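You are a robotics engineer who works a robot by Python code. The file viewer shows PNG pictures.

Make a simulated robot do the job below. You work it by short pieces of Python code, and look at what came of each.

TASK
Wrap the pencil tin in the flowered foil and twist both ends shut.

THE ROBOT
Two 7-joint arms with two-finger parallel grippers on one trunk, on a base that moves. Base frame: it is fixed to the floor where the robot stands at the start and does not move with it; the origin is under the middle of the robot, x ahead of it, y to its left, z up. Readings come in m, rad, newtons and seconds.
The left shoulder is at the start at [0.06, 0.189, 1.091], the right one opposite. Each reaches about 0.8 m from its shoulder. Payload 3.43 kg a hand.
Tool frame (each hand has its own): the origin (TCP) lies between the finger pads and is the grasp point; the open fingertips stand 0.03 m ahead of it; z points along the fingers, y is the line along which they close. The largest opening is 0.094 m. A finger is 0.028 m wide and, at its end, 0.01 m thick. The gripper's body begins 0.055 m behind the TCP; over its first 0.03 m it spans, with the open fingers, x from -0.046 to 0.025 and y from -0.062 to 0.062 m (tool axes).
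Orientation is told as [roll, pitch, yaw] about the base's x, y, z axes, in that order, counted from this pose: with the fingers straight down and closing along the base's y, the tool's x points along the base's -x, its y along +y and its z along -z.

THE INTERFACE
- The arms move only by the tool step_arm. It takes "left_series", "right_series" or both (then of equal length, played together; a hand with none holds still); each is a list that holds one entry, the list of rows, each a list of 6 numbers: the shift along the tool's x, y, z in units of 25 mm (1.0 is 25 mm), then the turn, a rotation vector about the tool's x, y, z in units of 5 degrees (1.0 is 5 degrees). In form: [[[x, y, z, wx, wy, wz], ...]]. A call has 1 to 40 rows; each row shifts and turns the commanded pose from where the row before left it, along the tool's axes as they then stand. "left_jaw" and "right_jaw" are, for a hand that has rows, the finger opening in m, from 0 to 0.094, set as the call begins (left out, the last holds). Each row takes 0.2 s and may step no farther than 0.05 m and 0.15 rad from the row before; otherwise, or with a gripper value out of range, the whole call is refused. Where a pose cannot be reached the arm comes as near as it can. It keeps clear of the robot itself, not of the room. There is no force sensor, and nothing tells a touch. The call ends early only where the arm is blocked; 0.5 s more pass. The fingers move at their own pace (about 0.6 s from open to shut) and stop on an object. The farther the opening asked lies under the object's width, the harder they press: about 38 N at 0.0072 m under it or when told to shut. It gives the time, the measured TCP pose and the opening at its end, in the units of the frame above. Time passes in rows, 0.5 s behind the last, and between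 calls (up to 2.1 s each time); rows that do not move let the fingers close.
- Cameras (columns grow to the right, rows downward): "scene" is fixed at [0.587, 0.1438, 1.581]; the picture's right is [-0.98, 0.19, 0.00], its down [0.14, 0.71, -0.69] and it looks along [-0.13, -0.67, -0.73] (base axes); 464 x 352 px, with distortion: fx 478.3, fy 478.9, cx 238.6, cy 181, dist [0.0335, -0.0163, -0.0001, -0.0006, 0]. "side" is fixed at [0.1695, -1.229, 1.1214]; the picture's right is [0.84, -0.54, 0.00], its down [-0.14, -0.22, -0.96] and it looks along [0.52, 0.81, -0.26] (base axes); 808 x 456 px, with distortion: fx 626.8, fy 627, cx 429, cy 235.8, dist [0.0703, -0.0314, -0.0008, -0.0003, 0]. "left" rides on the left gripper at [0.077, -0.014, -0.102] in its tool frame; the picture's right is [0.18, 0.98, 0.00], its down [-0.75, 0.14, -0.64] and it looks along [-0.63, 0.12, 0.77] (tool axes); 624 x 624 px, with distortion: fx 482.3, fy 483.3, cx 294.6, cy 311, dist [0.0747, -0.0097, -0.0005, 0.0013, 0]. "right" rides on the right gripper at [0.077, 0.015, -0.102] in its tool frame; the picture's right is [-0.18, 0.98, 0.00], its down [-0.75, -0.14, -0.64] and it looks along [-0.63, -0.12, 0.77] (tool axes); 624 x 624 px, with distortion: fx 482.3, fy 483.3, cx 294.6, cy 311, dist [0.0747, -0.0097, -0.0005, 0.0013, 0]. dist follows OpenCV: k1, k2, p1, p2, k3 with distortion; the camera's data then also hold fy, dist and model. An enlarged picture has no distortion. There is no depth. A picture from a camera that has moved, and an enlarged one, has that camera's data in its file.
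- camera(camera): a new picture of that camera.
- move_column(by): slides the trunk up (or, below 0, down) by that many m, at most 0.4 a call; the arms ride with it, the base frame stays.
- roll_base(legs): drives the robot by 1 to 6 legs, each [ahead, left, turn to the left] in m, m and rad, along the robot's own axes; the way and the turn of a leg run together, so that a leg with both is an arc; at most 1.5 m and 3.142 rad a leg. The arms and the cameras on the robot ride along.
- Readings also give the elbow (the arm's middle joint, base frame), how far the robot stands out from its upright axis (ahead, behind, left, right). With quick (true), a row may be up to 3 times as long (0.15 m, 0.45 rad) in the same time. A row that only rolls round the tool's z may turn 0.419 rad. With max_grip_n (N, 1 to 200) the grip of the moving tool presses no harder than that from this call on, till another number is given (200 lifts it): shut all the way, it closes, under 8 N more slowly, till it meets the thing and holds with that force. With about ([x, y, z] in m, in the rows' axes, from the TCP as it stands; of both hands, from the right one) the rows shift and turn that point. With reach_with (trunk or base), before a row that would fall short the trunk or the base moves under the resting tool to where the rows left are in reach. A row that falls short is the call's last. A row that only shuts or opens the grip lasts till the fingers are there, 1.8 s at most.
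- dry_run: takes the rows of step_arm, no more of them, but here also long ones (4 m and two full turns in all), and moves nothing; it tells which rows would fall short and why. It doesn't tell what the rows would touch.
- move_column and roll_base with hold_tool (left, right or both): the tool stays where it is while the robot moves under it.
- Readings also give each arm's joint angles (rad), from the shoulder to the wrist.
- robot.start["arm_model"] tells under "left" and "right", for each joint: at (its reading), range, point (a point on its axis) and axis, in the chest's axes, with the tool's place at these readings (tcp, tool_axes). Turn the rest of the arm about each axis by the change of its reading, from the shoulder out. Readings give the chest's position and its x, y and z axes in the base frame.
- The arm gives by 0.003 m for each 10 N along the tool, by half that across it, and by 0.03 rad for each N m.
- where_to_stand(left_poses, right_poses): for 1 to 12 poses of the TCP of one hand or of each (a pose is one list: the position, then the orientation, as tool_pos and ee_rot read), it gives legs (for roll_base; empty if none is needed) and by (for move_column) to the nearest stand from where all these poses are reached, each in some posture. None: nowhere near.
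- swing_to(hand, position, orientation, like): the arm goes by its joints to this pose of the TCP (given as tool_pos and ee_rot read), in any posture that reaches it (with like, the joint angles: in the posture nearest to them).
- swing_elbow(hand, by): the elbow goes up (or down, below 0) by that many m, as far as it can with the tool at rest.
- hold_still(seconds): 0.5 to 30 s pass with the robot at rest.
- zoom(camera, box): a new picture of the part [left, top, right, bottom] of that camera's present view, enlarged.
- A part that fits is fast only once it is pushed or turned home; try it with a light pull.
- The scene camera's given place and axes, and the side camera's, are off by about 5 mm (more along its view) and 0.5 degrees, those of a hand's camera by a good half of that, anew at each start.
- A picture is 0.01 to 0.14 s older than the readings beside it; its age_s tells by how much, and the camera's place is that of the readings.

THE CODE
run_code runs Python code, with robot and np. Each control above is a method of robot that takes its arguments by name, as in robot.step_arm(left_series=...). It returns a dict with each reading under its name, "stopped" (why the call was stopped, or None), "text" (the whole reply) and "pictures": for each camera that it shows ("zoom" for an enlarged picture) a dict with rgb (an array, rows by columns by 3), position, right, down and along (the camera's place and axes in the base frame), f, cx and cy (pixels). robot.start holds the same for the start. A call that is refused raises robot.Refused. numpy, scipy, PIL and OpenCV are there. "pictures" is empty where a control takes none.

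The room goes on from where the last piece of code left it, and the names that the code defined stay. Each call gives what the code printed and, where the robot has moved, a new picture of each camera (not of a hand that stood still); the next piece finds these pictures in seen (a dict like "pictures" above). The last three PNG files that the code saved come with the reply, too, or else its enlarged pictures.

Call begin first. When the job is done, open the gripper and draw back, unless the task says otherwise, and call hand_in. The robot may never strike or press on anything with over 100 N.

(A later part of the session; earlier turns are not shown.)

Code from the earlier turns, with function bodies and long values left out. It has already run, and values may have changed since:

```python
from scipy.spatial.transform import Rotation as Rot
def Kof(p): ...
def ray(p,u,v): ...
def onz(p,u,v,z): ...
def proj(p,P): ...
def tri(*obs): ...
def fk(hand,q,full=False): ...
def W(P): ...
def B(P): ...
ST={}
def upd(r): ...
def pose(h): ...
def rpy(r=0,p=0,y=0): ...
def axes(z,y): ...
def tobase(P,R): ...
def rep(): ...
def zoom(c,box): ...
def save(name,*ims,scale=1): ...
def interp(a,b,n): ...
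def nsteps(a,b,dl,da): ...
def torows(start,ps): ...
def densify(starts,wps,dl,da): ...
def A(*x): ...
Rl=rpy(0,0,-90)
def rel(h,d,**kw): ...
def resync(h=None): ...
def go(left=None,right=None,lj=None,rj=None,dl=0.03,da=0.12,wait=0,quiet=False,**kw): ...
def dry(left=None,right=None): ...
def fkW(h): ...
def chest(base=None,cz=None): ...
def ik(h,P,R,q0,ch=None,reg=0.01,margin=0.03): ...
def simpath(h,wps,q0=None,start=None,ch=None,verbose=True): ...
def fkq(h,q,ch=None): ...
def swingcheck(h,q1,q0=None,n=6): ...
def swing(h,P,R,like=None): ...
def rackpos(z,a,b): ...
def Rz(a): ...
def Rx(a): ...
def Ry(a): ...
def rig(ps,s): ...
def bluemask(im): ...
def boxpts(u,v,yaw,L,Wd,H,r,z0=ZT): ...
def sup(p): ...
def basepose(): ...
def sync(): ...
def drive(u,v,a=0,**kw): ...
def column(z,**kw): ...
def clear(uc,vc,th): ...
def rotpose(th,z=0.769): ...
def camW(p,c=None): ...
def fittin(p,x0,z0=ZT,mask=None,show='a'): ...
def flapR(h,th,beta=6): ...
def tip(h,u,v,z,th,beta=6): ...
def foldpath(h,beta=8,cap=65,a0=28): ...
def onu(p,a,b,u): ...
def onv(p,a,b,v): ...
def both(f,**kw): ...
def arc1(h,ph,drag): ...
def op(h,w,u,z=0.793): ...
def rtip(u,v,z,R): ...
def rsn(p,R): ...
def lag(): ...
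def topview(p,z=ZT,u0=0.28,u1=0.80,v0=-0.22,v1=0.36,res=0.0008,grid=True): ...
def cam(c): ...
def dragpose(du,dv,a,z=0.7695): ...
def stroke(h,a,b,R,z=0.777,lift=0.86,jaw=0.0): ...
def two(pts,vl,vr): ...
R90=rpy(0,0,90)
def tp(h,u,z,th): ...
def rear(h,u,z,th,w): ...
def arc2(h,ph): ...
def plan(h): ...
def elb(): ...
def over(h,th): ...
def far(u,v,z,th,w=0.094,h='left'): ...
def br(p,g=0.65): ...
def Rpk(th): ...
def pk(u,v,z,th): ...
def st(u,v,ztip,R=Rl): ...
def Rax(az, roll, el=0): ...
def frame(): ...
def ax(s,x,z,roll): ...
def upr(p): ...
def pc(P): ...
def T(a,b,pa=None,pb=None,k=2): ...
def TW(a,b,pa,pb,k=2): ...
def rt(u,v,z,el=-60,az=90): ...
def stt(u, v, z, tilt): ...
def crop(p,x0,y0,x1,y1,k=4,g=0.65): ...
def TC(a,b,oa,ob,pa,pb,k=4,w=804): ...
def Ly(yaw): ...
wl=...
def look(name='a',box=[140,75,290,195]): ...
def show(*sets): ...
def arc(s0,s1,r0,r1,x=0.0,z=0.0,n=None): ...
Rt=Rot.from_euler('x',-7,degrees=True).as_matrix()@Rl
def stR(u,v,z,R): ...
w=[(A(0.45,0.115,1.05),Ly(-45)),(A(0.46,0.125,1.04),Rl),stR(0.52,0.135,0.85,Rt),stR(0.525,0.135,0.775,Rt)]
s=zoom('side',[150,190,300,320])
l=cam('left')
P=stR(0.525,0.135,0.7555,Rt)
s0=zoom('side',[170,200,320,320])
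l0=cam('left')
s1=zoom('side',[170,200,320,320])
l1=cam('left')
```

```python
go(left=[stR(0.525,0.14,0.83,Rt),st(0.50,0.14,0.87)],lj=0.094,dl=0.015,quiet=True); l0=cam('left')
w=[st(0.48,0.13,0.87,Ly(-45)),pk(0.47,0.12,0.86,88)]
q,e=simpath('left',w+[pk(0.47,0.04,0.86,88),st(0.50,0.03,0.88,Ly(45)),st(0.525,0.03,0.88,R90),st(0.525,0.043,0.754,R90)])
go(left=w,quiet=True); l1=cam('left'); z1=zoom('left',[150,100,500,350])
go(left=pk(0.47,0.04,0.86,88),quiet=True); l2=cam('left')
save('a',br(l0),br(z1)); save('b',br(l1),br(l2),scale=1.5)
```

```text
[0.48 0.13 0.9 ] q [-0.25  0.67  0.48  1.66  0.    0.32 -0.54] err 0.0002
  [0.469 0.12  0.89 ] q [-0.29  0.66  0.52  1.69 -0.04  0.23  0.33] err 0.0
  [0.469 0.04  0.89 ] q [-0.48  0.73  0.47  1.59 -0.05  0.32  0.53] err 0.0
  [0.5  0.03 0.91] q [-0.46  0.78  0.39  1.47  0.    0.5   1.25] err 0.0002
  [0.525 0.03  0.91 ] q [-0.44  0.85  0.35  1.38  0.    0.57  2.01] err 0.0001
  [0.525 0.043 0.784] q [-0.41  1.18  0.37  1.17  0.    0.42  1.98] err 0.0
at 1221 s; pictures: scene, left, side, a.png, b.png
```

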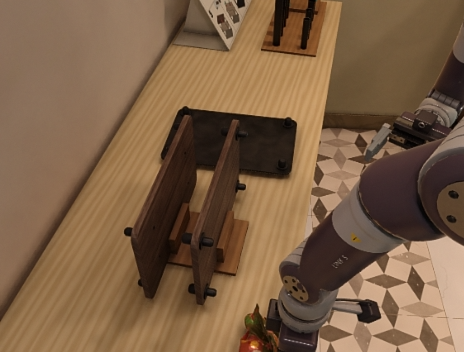

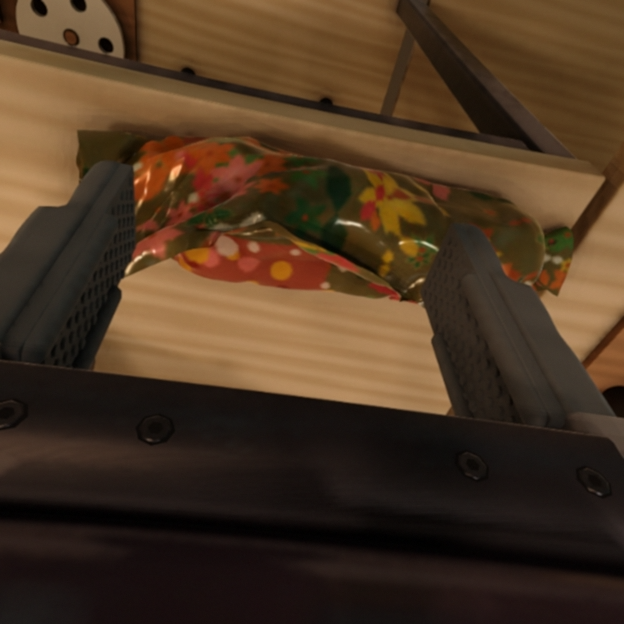

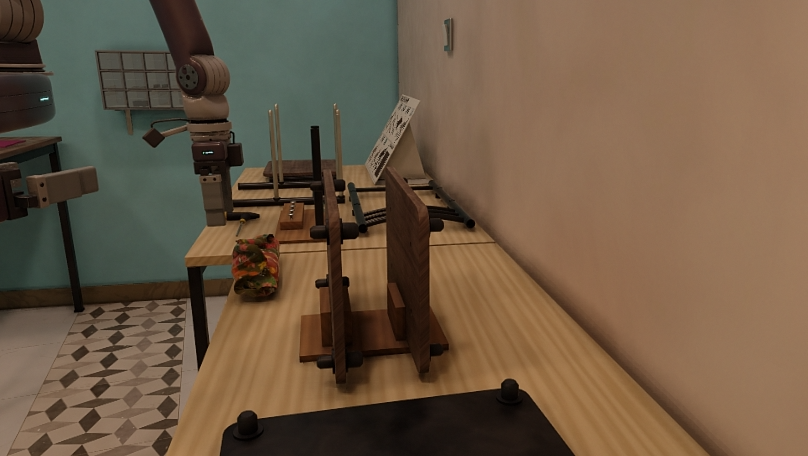

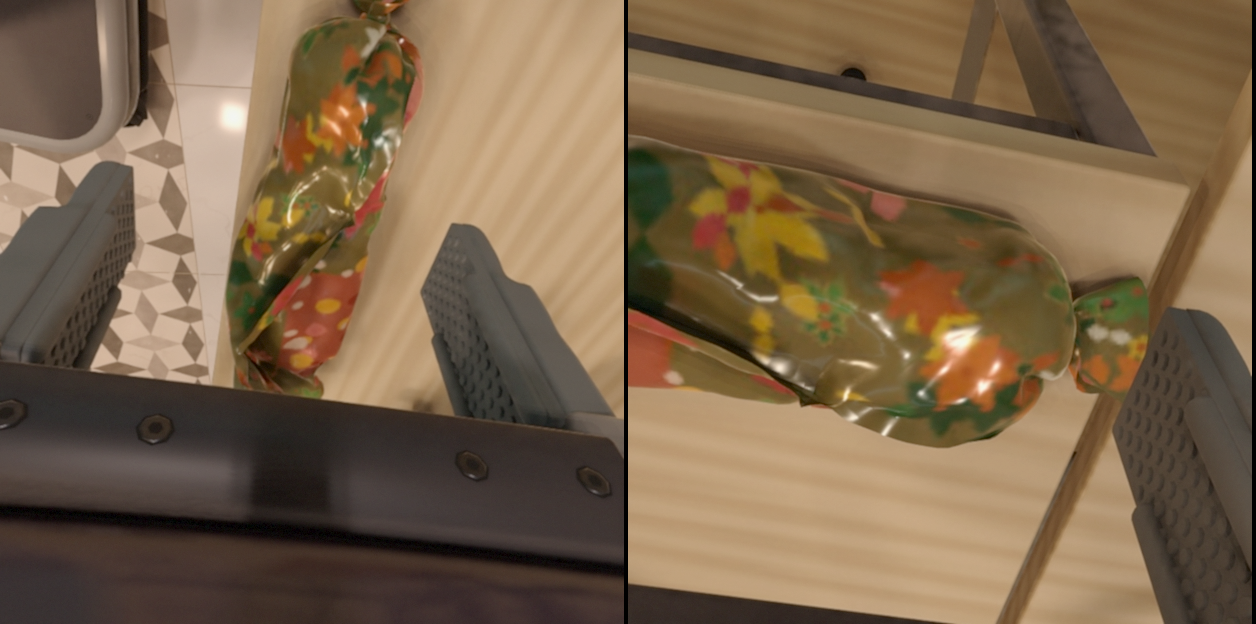

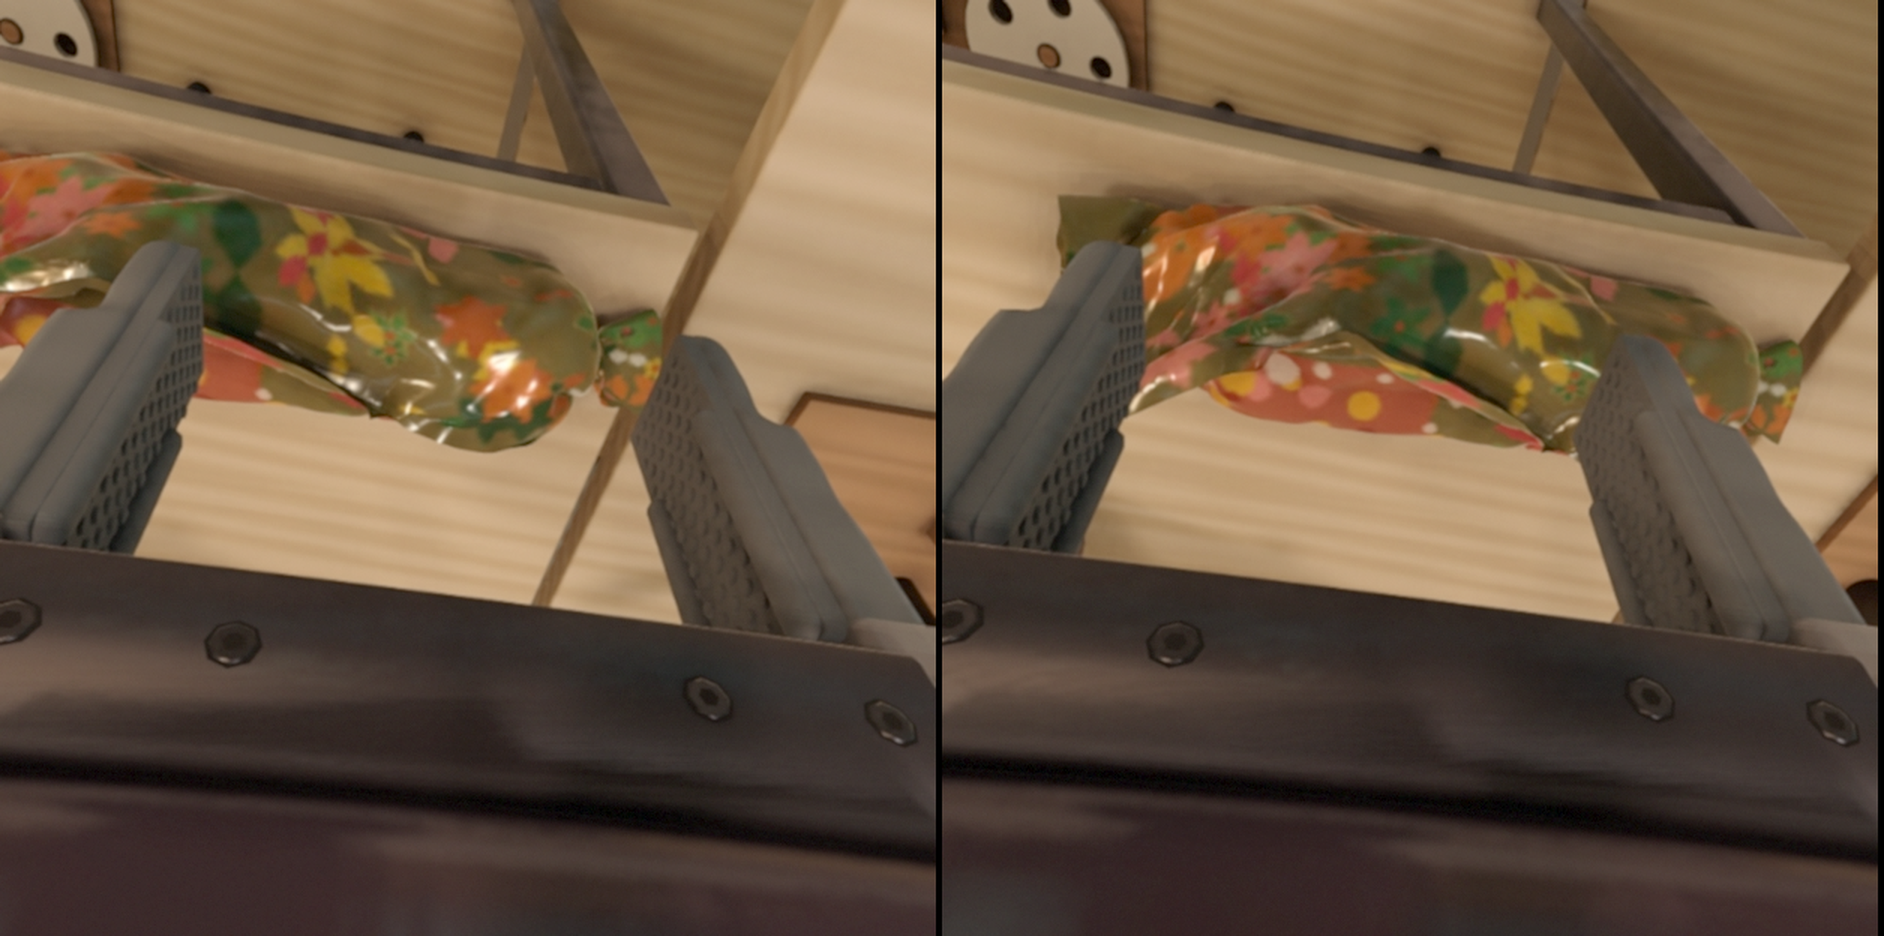

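```python
go(left=[st(0.48,0.03,0.88,Ly(45)),st(0.475,0.0,0.88,R90)],quiet=True); l1=cam('left')
go(left=st(0.535,0.0,0.88,R90),quiet=True); l2=cam('left')
save('b',br(l1),br(l2),scale=1.5)
```

```text
at 1225 s; pictures: scene, left, side, b.png
```

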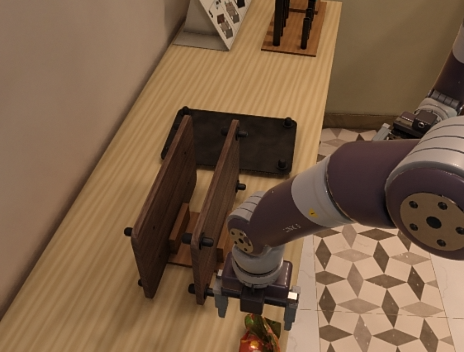

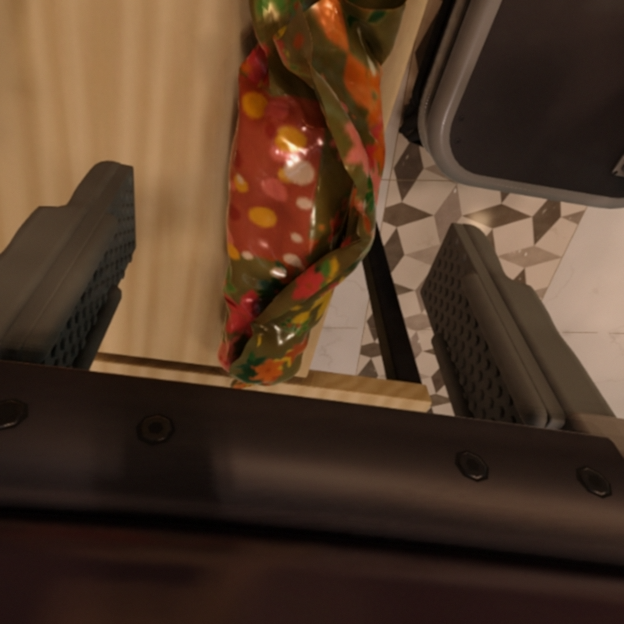

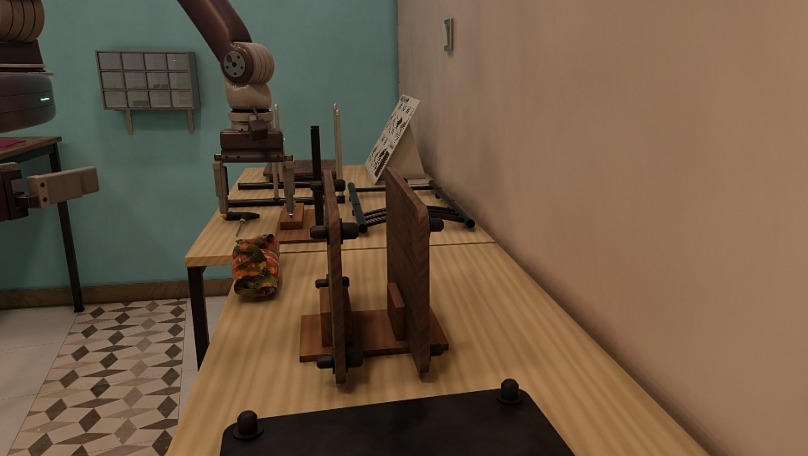

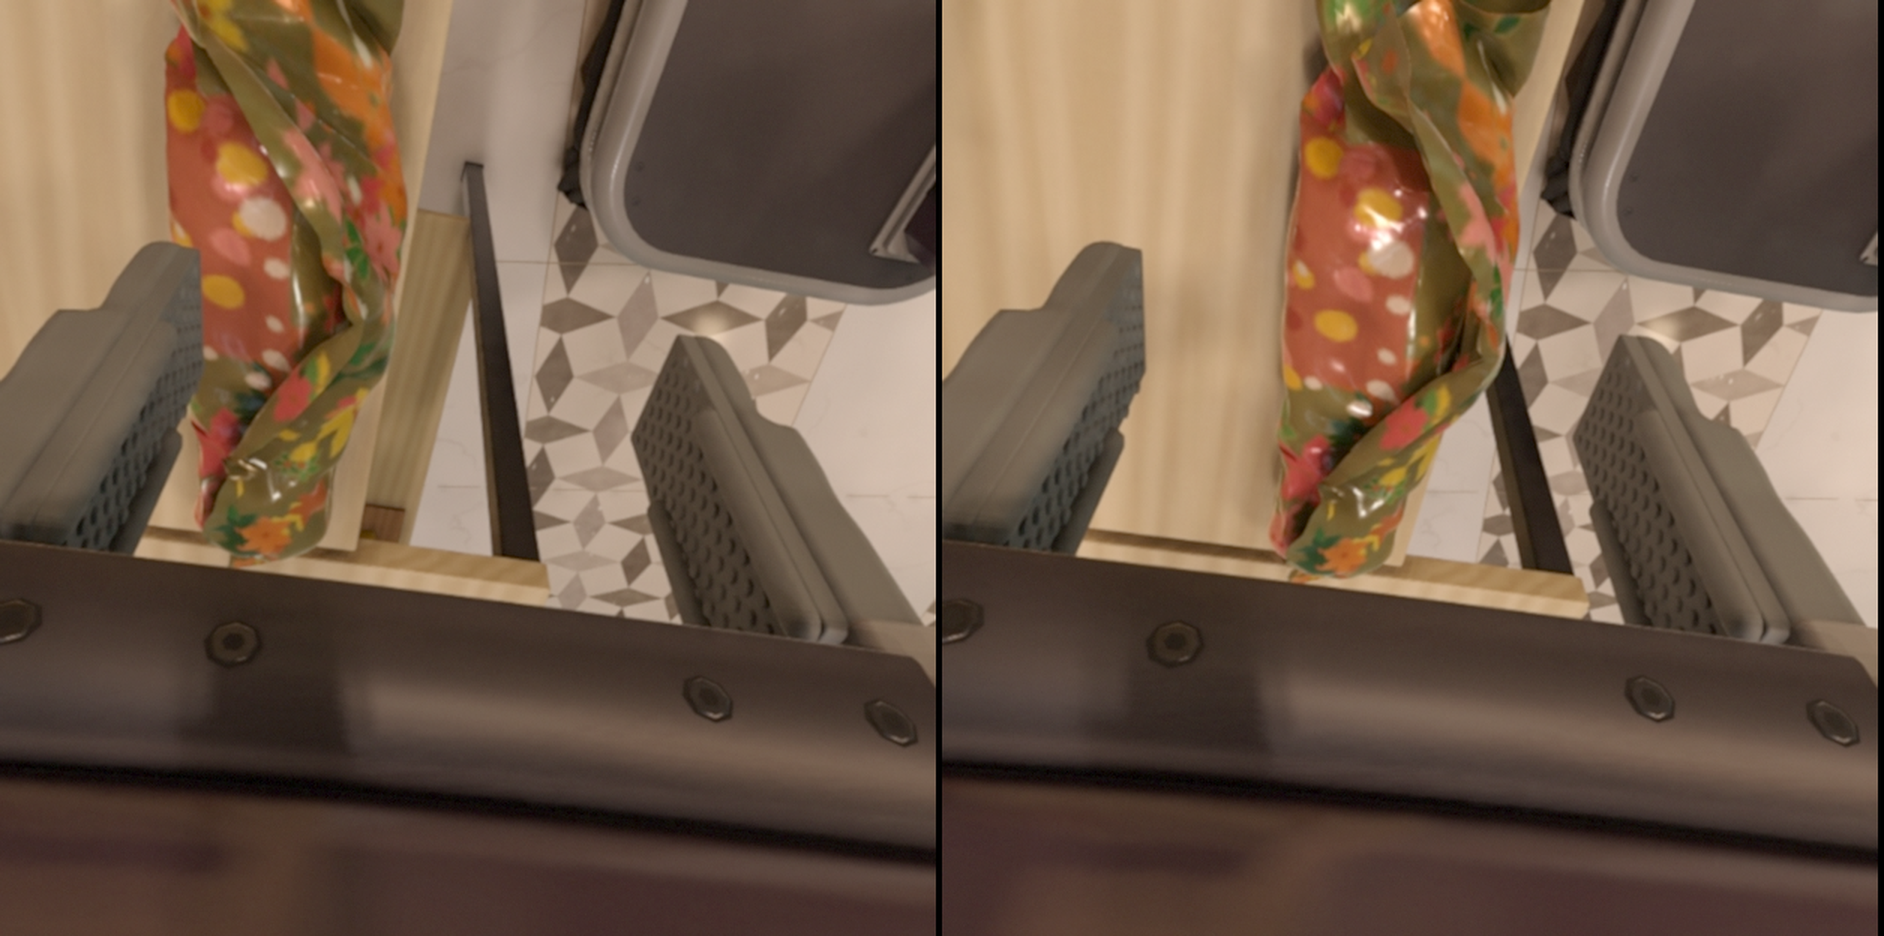

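```python
for n,a,b in [('yel1',(185,110),(1323,157)),('yel2',(242,163),(1380,208)),('white',(263,218),(1391,258)),('yel3',(222,291),(1335,325)),('wh3',(258,380),(1358,408)),('lipred',(293,397),(1404,424)),('lippink',(312,175),(1478,228)),('lipgreen',(356,262),(1497,290)),('lipkink',(350,318),(1478,352)),('orange',(262,535),(1340,552)),('redk',(192,415),(1281,443))]:
    print(n,TW(a,(b[0]-942,b[1]),l1,l2,k=1.5))
print([onz(l2,x/1.5,y/1.5,0.775).round(3) for x,y in [(1300-942,100),(1285-942,300),(1280-942,420),(1272-942,530)]])
```

```text
yel1 (array([ 0.551, -0.009,  0.783]), array([0.0002, 0.0002]))
yel2 (array([ 0.532, -0.002,  0.797]), array([0.0003, 0.0003]))
white (array([0.526, 0.012, 0.797]), array([0.0002, 0.0002]))
yel3 (array([0.539, 0.041, 0.791]), array([0.0002, 0.0002]))
wh3 (array([0.526, 0.07 , 0.795]), array([0.0001, 0.0001]))
lipred (array([0.512, 0.061, 0.814]), array([0.0002, 0.0002]))
lippink (array([ 0.51 , -0.015,  0.83 ]), array([0.0007, 0.0007]))
lipgreen (array([0.497, 0.007, 0.821]), array([0.0014, 0.0014]))
lipkink (array([0.497, 0.026, 0.82 ]), array([0., 0.]))
orange (array([0.521, 0.143, 0.799]), array([0.0005, 0.0005]))
redk (array([0.552, 0.1  , 0.784]), array([0.0007, 0.0007]))
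[array([ 0.56 , -0.02 ,  0.775]), array([0.557, 0.044, 0.775]), array([0.554, 0.096, 0.775]), array([0.551, 0.158, 0.775])]
at 1225 s; pictures: none, as the robot has not moved
```

```python
go(left=st(0.522,0.058,0.85,R90),dl=0.02,quiet=True); l0=cam('left')
go(left=st(0.522,0.058,0.754,R90),dl=0.008); l1=cam('left')
GL=st(0.526,0.058,0.754,R90)
for j in (0.082,0.073,0.066,0.061,0.0575,0.054):
    go(left=GL,lj=j,wait=1,quiet=True); print(j,ST['left_gripper_width'],(pose('left')[0]-GL[0]).round(4))
l2=cam('left'); s=zoom('side',[170,200,320,320])
save('c',br(l0),br(l1),br(l2)); save('a',br(s))
```

```text
left at [0.5219 0.0568 0.7842] err [-0.1 -1.2  0.2] ang [0.1 0.6 0.2] w 0.0941 q [-0.38  1.18  0.4   1.17  0.    0.4   1.95]
0.082 0.082 [-0.0005 -0.001  -0.0007]
0.073 0.0729 [-0.0001 -0.0009 -0.0006]
0.066 0.0659 [-0.0006 -0.0009 -0.0004]
0.061 0.0611 [-0.0008 -0.001  -0.0005]
0.0575 0.0577 [-0.0008 -0.0009 -0.0006]
0.054 0.0567 [-0.0003 -0.0005 -0.0003]
at 1235 s; pictures: scene, left, side, c.png, a.png
```

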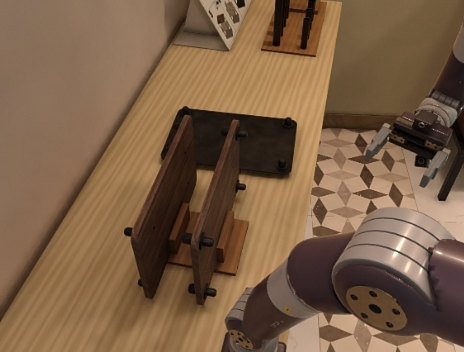

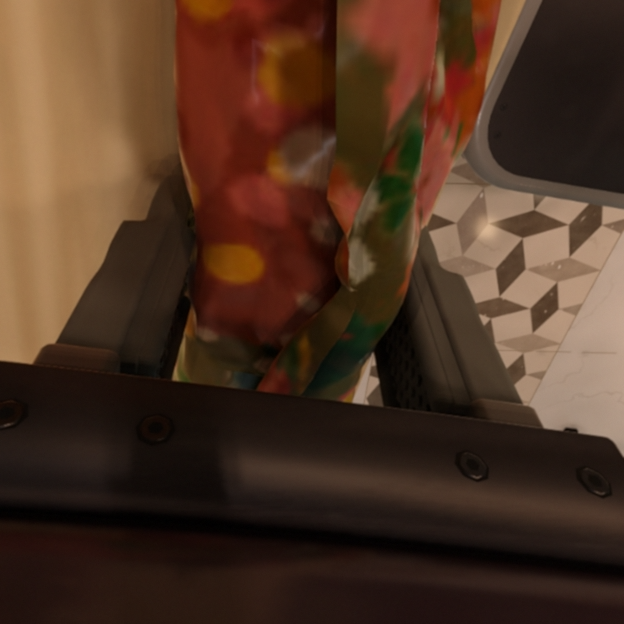

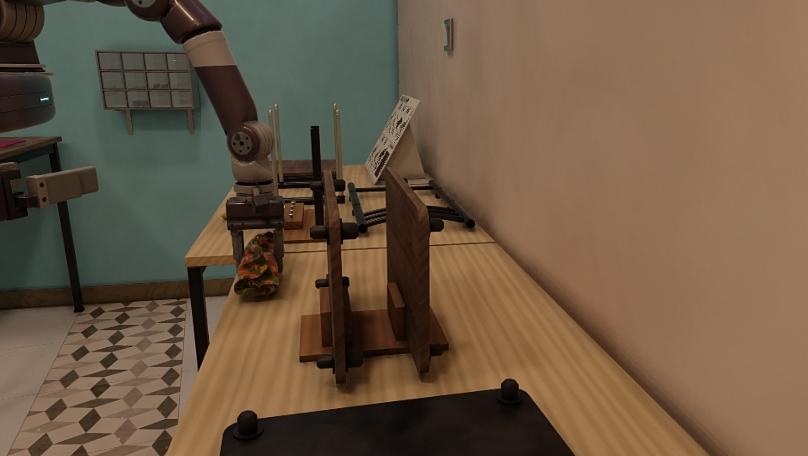

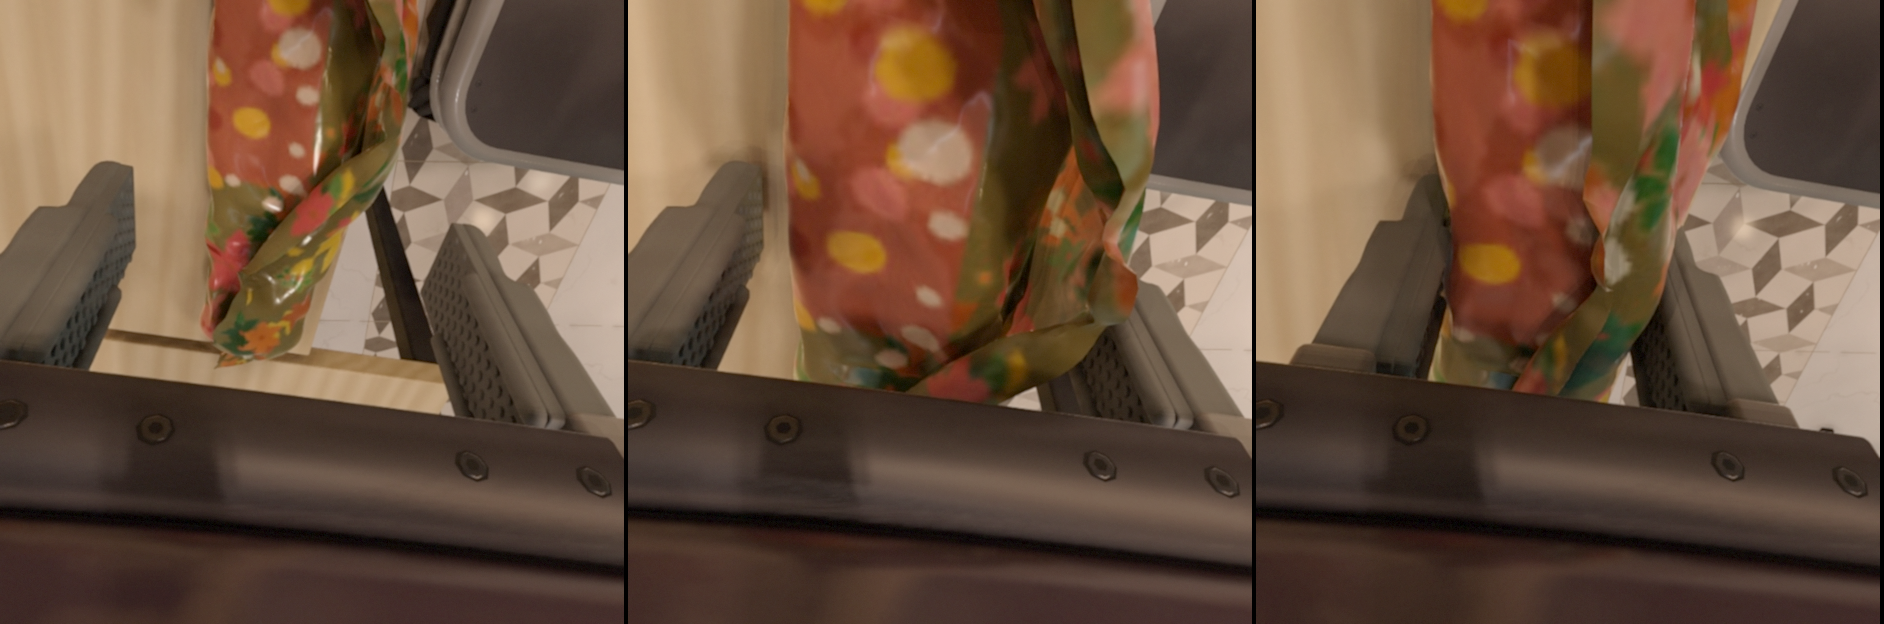

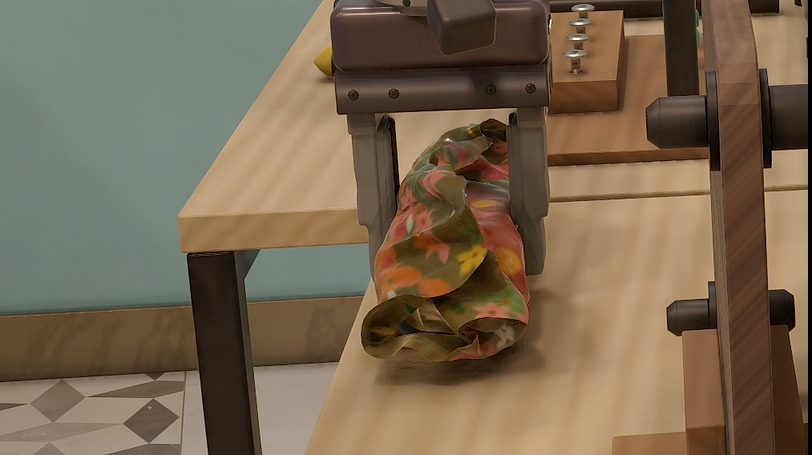

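```python
go(left=st(0.522,0.06,0.79,R90),dl=0.006,quiet=True)
go(left=[(A(0.49,0.08,0.95),R90),(A(0.48,0.092,1.018),Ly(75))],dl=0.015,da=0.05)
O,D_,XD=frame(); print(O)
go(right=ax(0.22,-0.03,-0.08,180),quiet=True); r2=cam('right')
go(right=ax(0.22,0.03,-0.08,180),quiet=True); r3=cam('right'); s=zoom('side',[140,75,290,195])
go(right=[ax(0.23,0.0,-0.02,180),ax(0.23,-0.02,0.02,90),ax(0.23,-0.03,0.03,15)],da=0.14,quiet=True); r4=cam('right')
go(right=ax(0.23,0.03,0.03,15),quiet=True); r5=cam('right')
save('b',br(r2),br(r3),scale=1.5); save('c',br(r4),br(r5),scale=1.5); save('a',br(s))
```

```text
left at [0.4795 0.0911 1.0188] err [-0.5 -0.9  0.8] ang [ 0.2 -0.   0. ] w 0.0562 q [-0.34  0.41  0.41  1.7   0.    0.62  1.66]
[0.4798 0.0912 1.0024]
at 1250 s; pictures: scene, right, left, side, b.png, c.png, a.png
```

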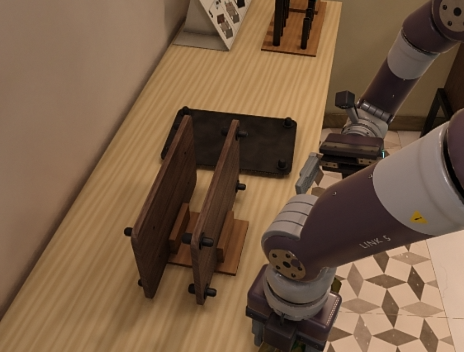

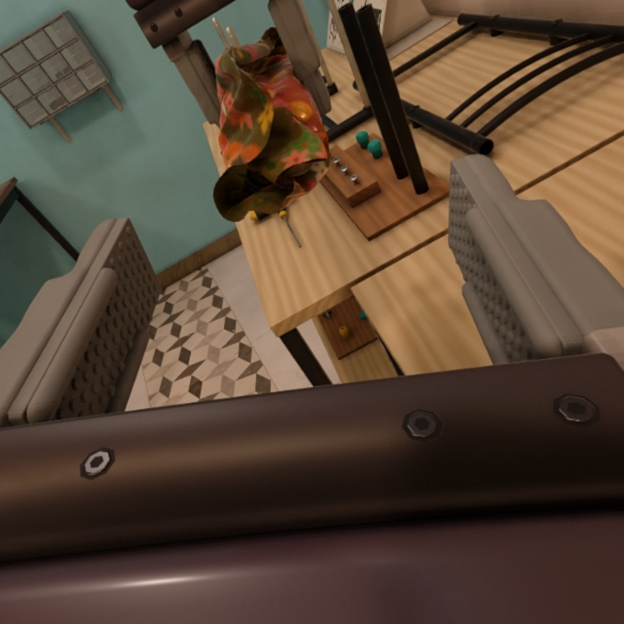

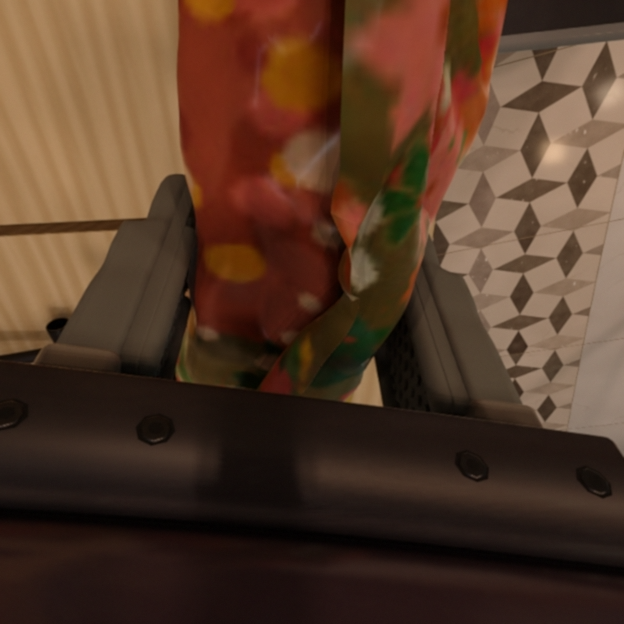

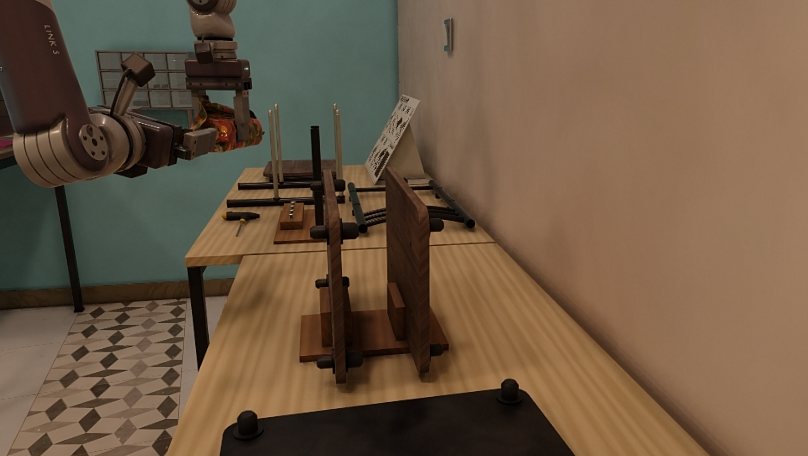

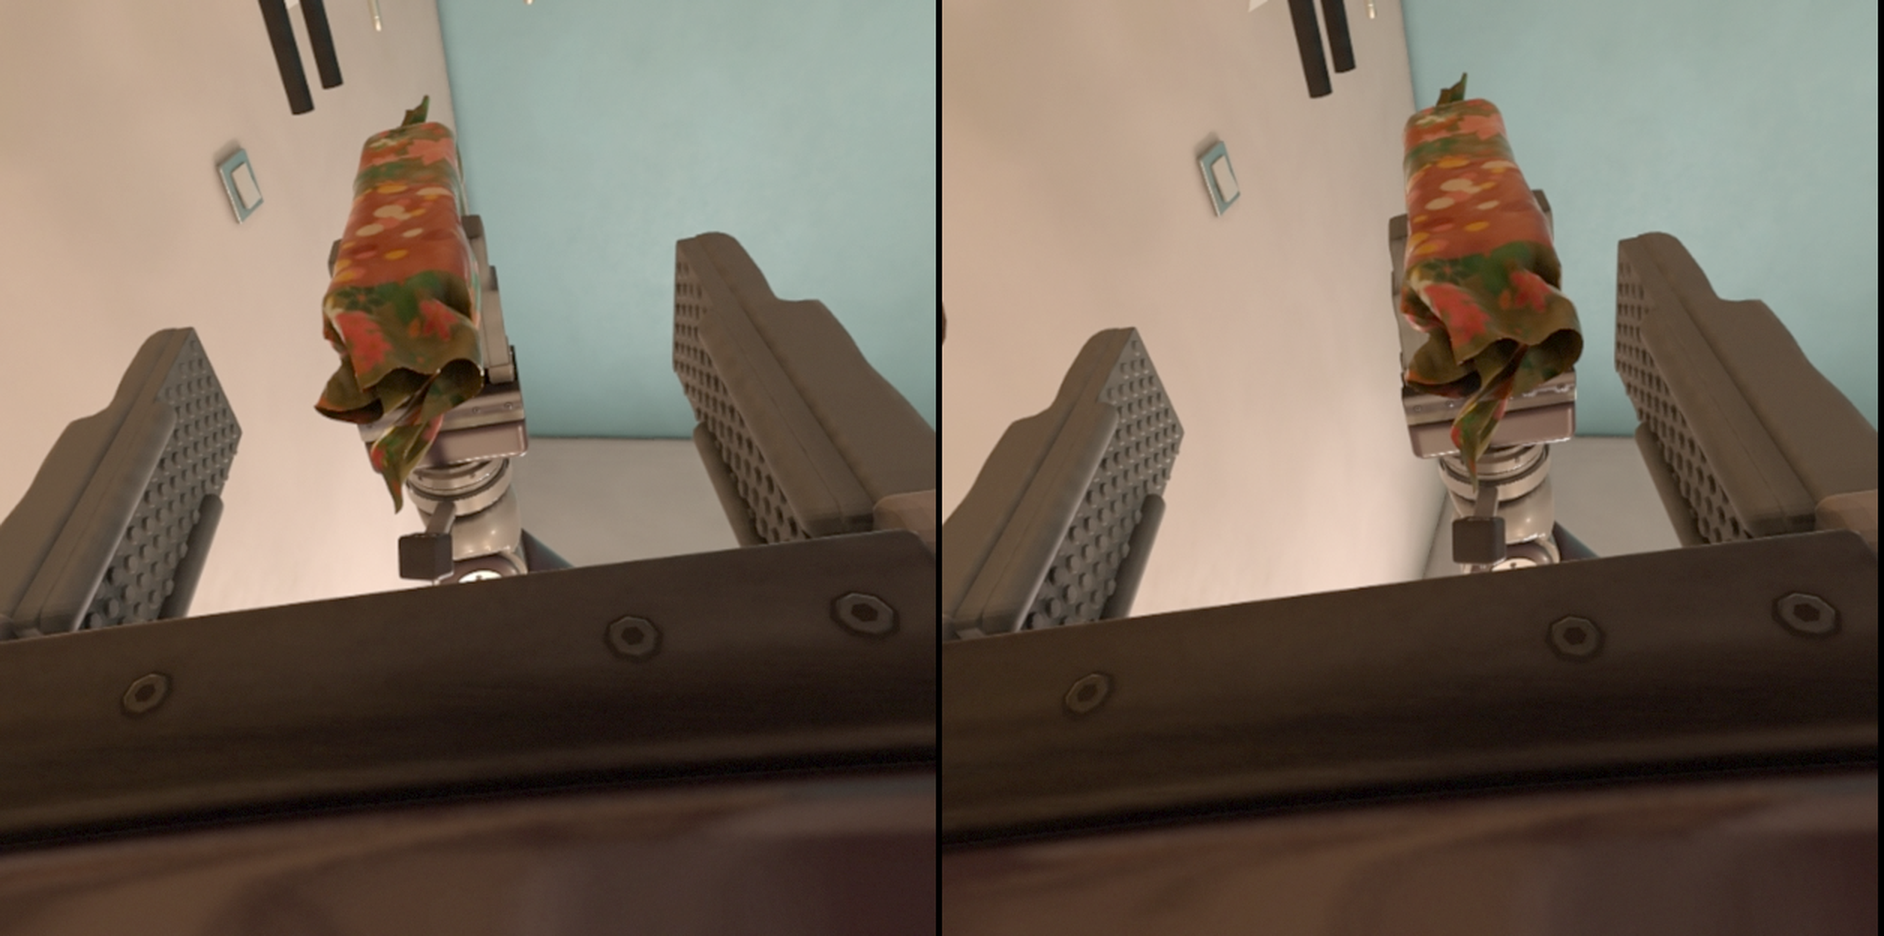

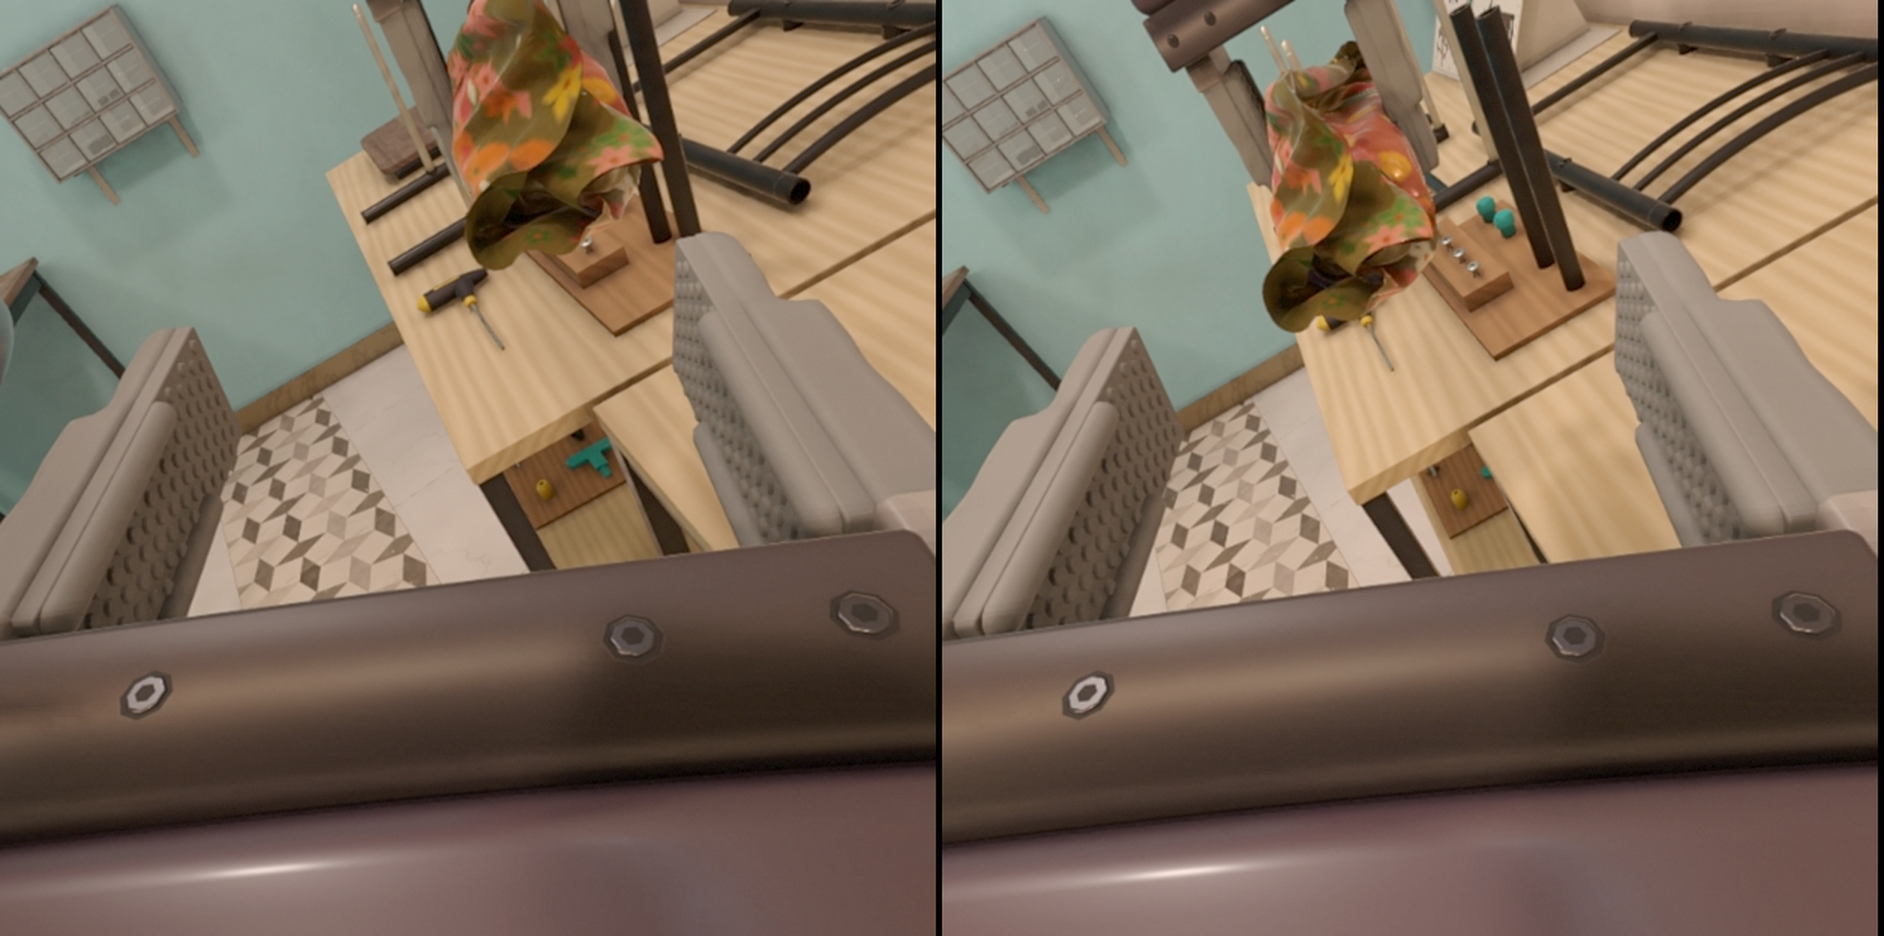

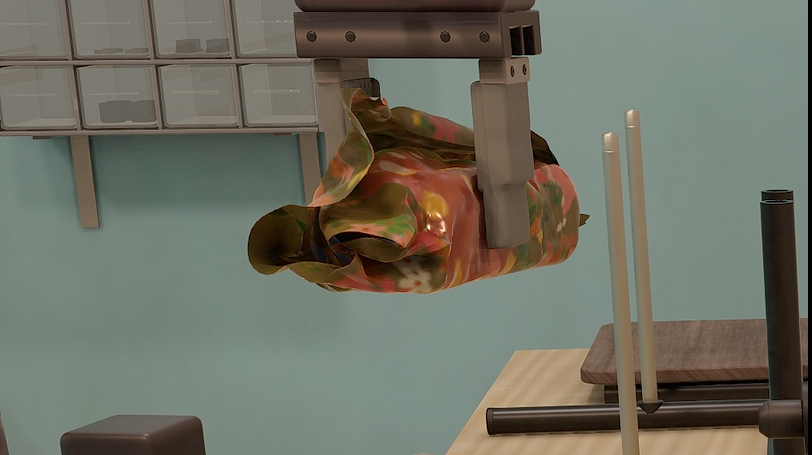

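```python
for n,a,b in [('corner',(398,513),(1473,492)),('farrim',(315,407),(1407,381)),('botrim',(362,385),(1457,361)),('seamrim',(481,378),(1583,349)),('redspot',(378,458),(1458,437)),('tinedge green',(366,298),(1462,270)),('white',(370,231),(1465,204)),('Atip',(429,96),(1467,72)),('Aend',(430,124),(1475,100))]:
    print(n,T(a,(b[0]-942,b[1]),r2,r3,k=1.5))
for n,a,b in [('yellow',(563,93),(1342,178)),('orange',(531,155),(1317,228)),('innerpink',(661,157),(1427,240)),('seamrim',(483,268),(1286,331)),('green',(541,238),(1337,308)),('pink2',(613,155),(1383,238)),('rimw',(488,180),(1282,247))]:
    print(n,T(a,(b[0]-942,b[1]),r4,r5,k=1.5))
```

```text
corner (array([0.115, 0.017, 0.064]), array([0.0004, 0.0004]))
farrim (array([ 0.117,  0.036, -0.001]), array([0.0003, 0.0003]))
botrim (array([ 0.114,  0.016, -0.005]), array([0.0003, 0.0003]))
seamrim (array([ 0.116, -0.031, -0.002]), array([0.0003, 0.0003]))
redspot (array([0.109, 0.02 , 0.037]), array([0.0001, 0.0001]))
tinedge green (array([ 0.093,  0.01 , -0.031]), array([0.0001, 0.0001]))
white (array([ 0.073,  0.005, -0.049]), array([0.0005, 0.0005]))
Atip (array([-0.147, -0.014, -0.041]), array([0.0008, 0.0008]))
Aend (array([-0.104, -0.014, -0.036]), array([0.0005, 0.0005]))
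yellow (array([0.108, 0.014, 0.03 ]), array([0., 0.]))
orange (array([ 0.111, -0.001,  0.019]), array([0.0007, 0.0007]))
innerpink (array([0.128, 0.035, 0.005]), array([0.0001, 0.0001]))
seamrim (array([ 0.117, -0.03 , -0.009]), array([0.0001, 0.0001]))
green (array([ 0.117, -0.007, -0.008]), array([0.0007, 0.0007]))
pink2 (array([0.129, 0.022, 0.012]), array([0.0001, 0.0001]))
rimw (array([ 0.108, -0.017,  0.017]), array([0.0009, 0.0009]))
at 1250 s; pictures: none, as the robot has not moved
```

```python
go(right=[ax(0.17,0.0,0.0,50)],rj=0.094,da=0.14,quiet=True)
go(right=[ax(0.135,0.0,0.0,50)],dl=0.01,quiet=True); ra=cam('right')
go(right=[ax(0.093,0.0,0.0,50)],dl=0.008); rb=cam('right'); l=cam('left'); s=zoom('side',[140,75,290,195])
save('b',br(ra),br(rb),br(l)); save('a',br(s))
```

```text
right at [ 0.4478 -0.029   1.0023] err [-0.1 -1.4 -0.1] ang [ 0.  -0.1  0.2] w 0.0938 q [ 0.25  0.6   1.11  1.39 -1.56 -1.57 -2.22]
at 1254 s; pictures: scene, right, side, b.png, a.png
```

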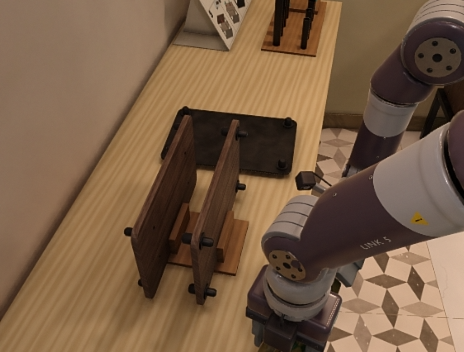

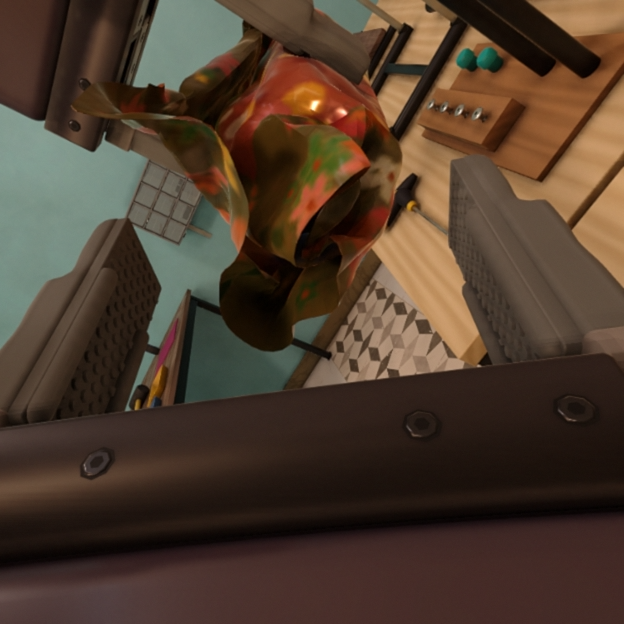

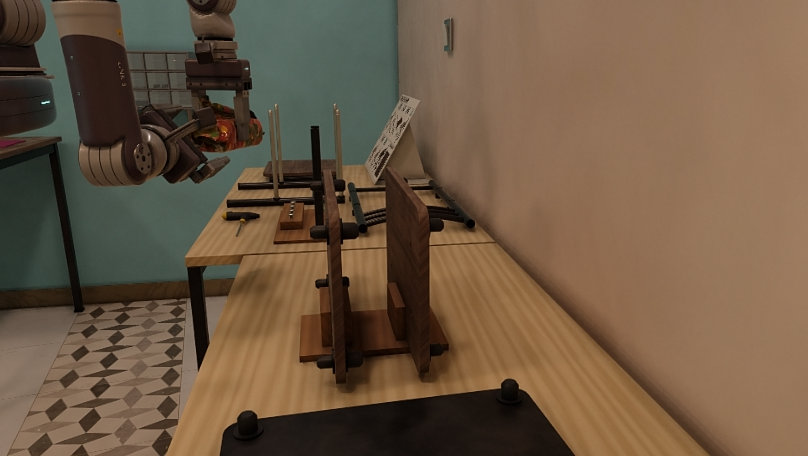

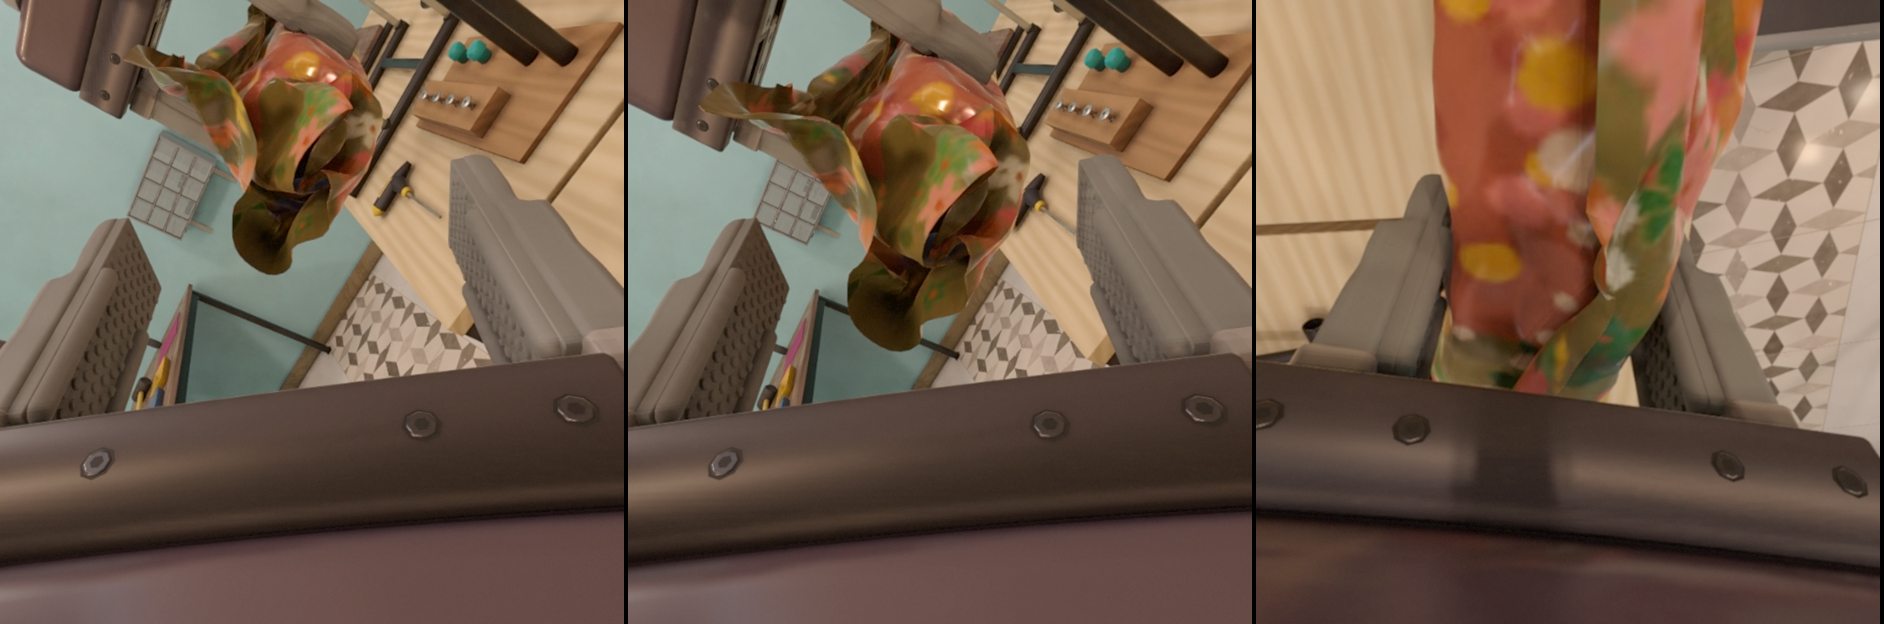

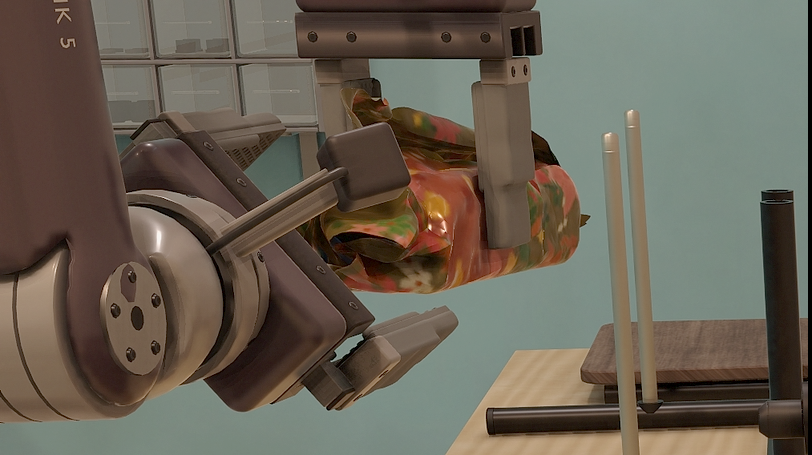

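```python
go(right=arc(0.093,0.091,50,90,x=0.002,z=0.001),rj=0.078,da=0.07,quiet=True); ra=cam('right')
go(right=arc(0.091,0.091,90,130,x=0.002,z=0.001),rj=0.072,da=0.07,quiet=True); rb=cam('right')
go(right=arc(0.091,0.091,130,170,x=0.001,z=0.0),rj=0.068,da=0.07,quiet=True); rc=cam('right'); s=zoom('side',[140,75,290,195]); l=cam('left')
save('b',br(ra),br(rb),br(rc)); save('a',br(s),br(l))
```

```text
at 1262 s; pictures: scene, right, side, b.png, a.png
```

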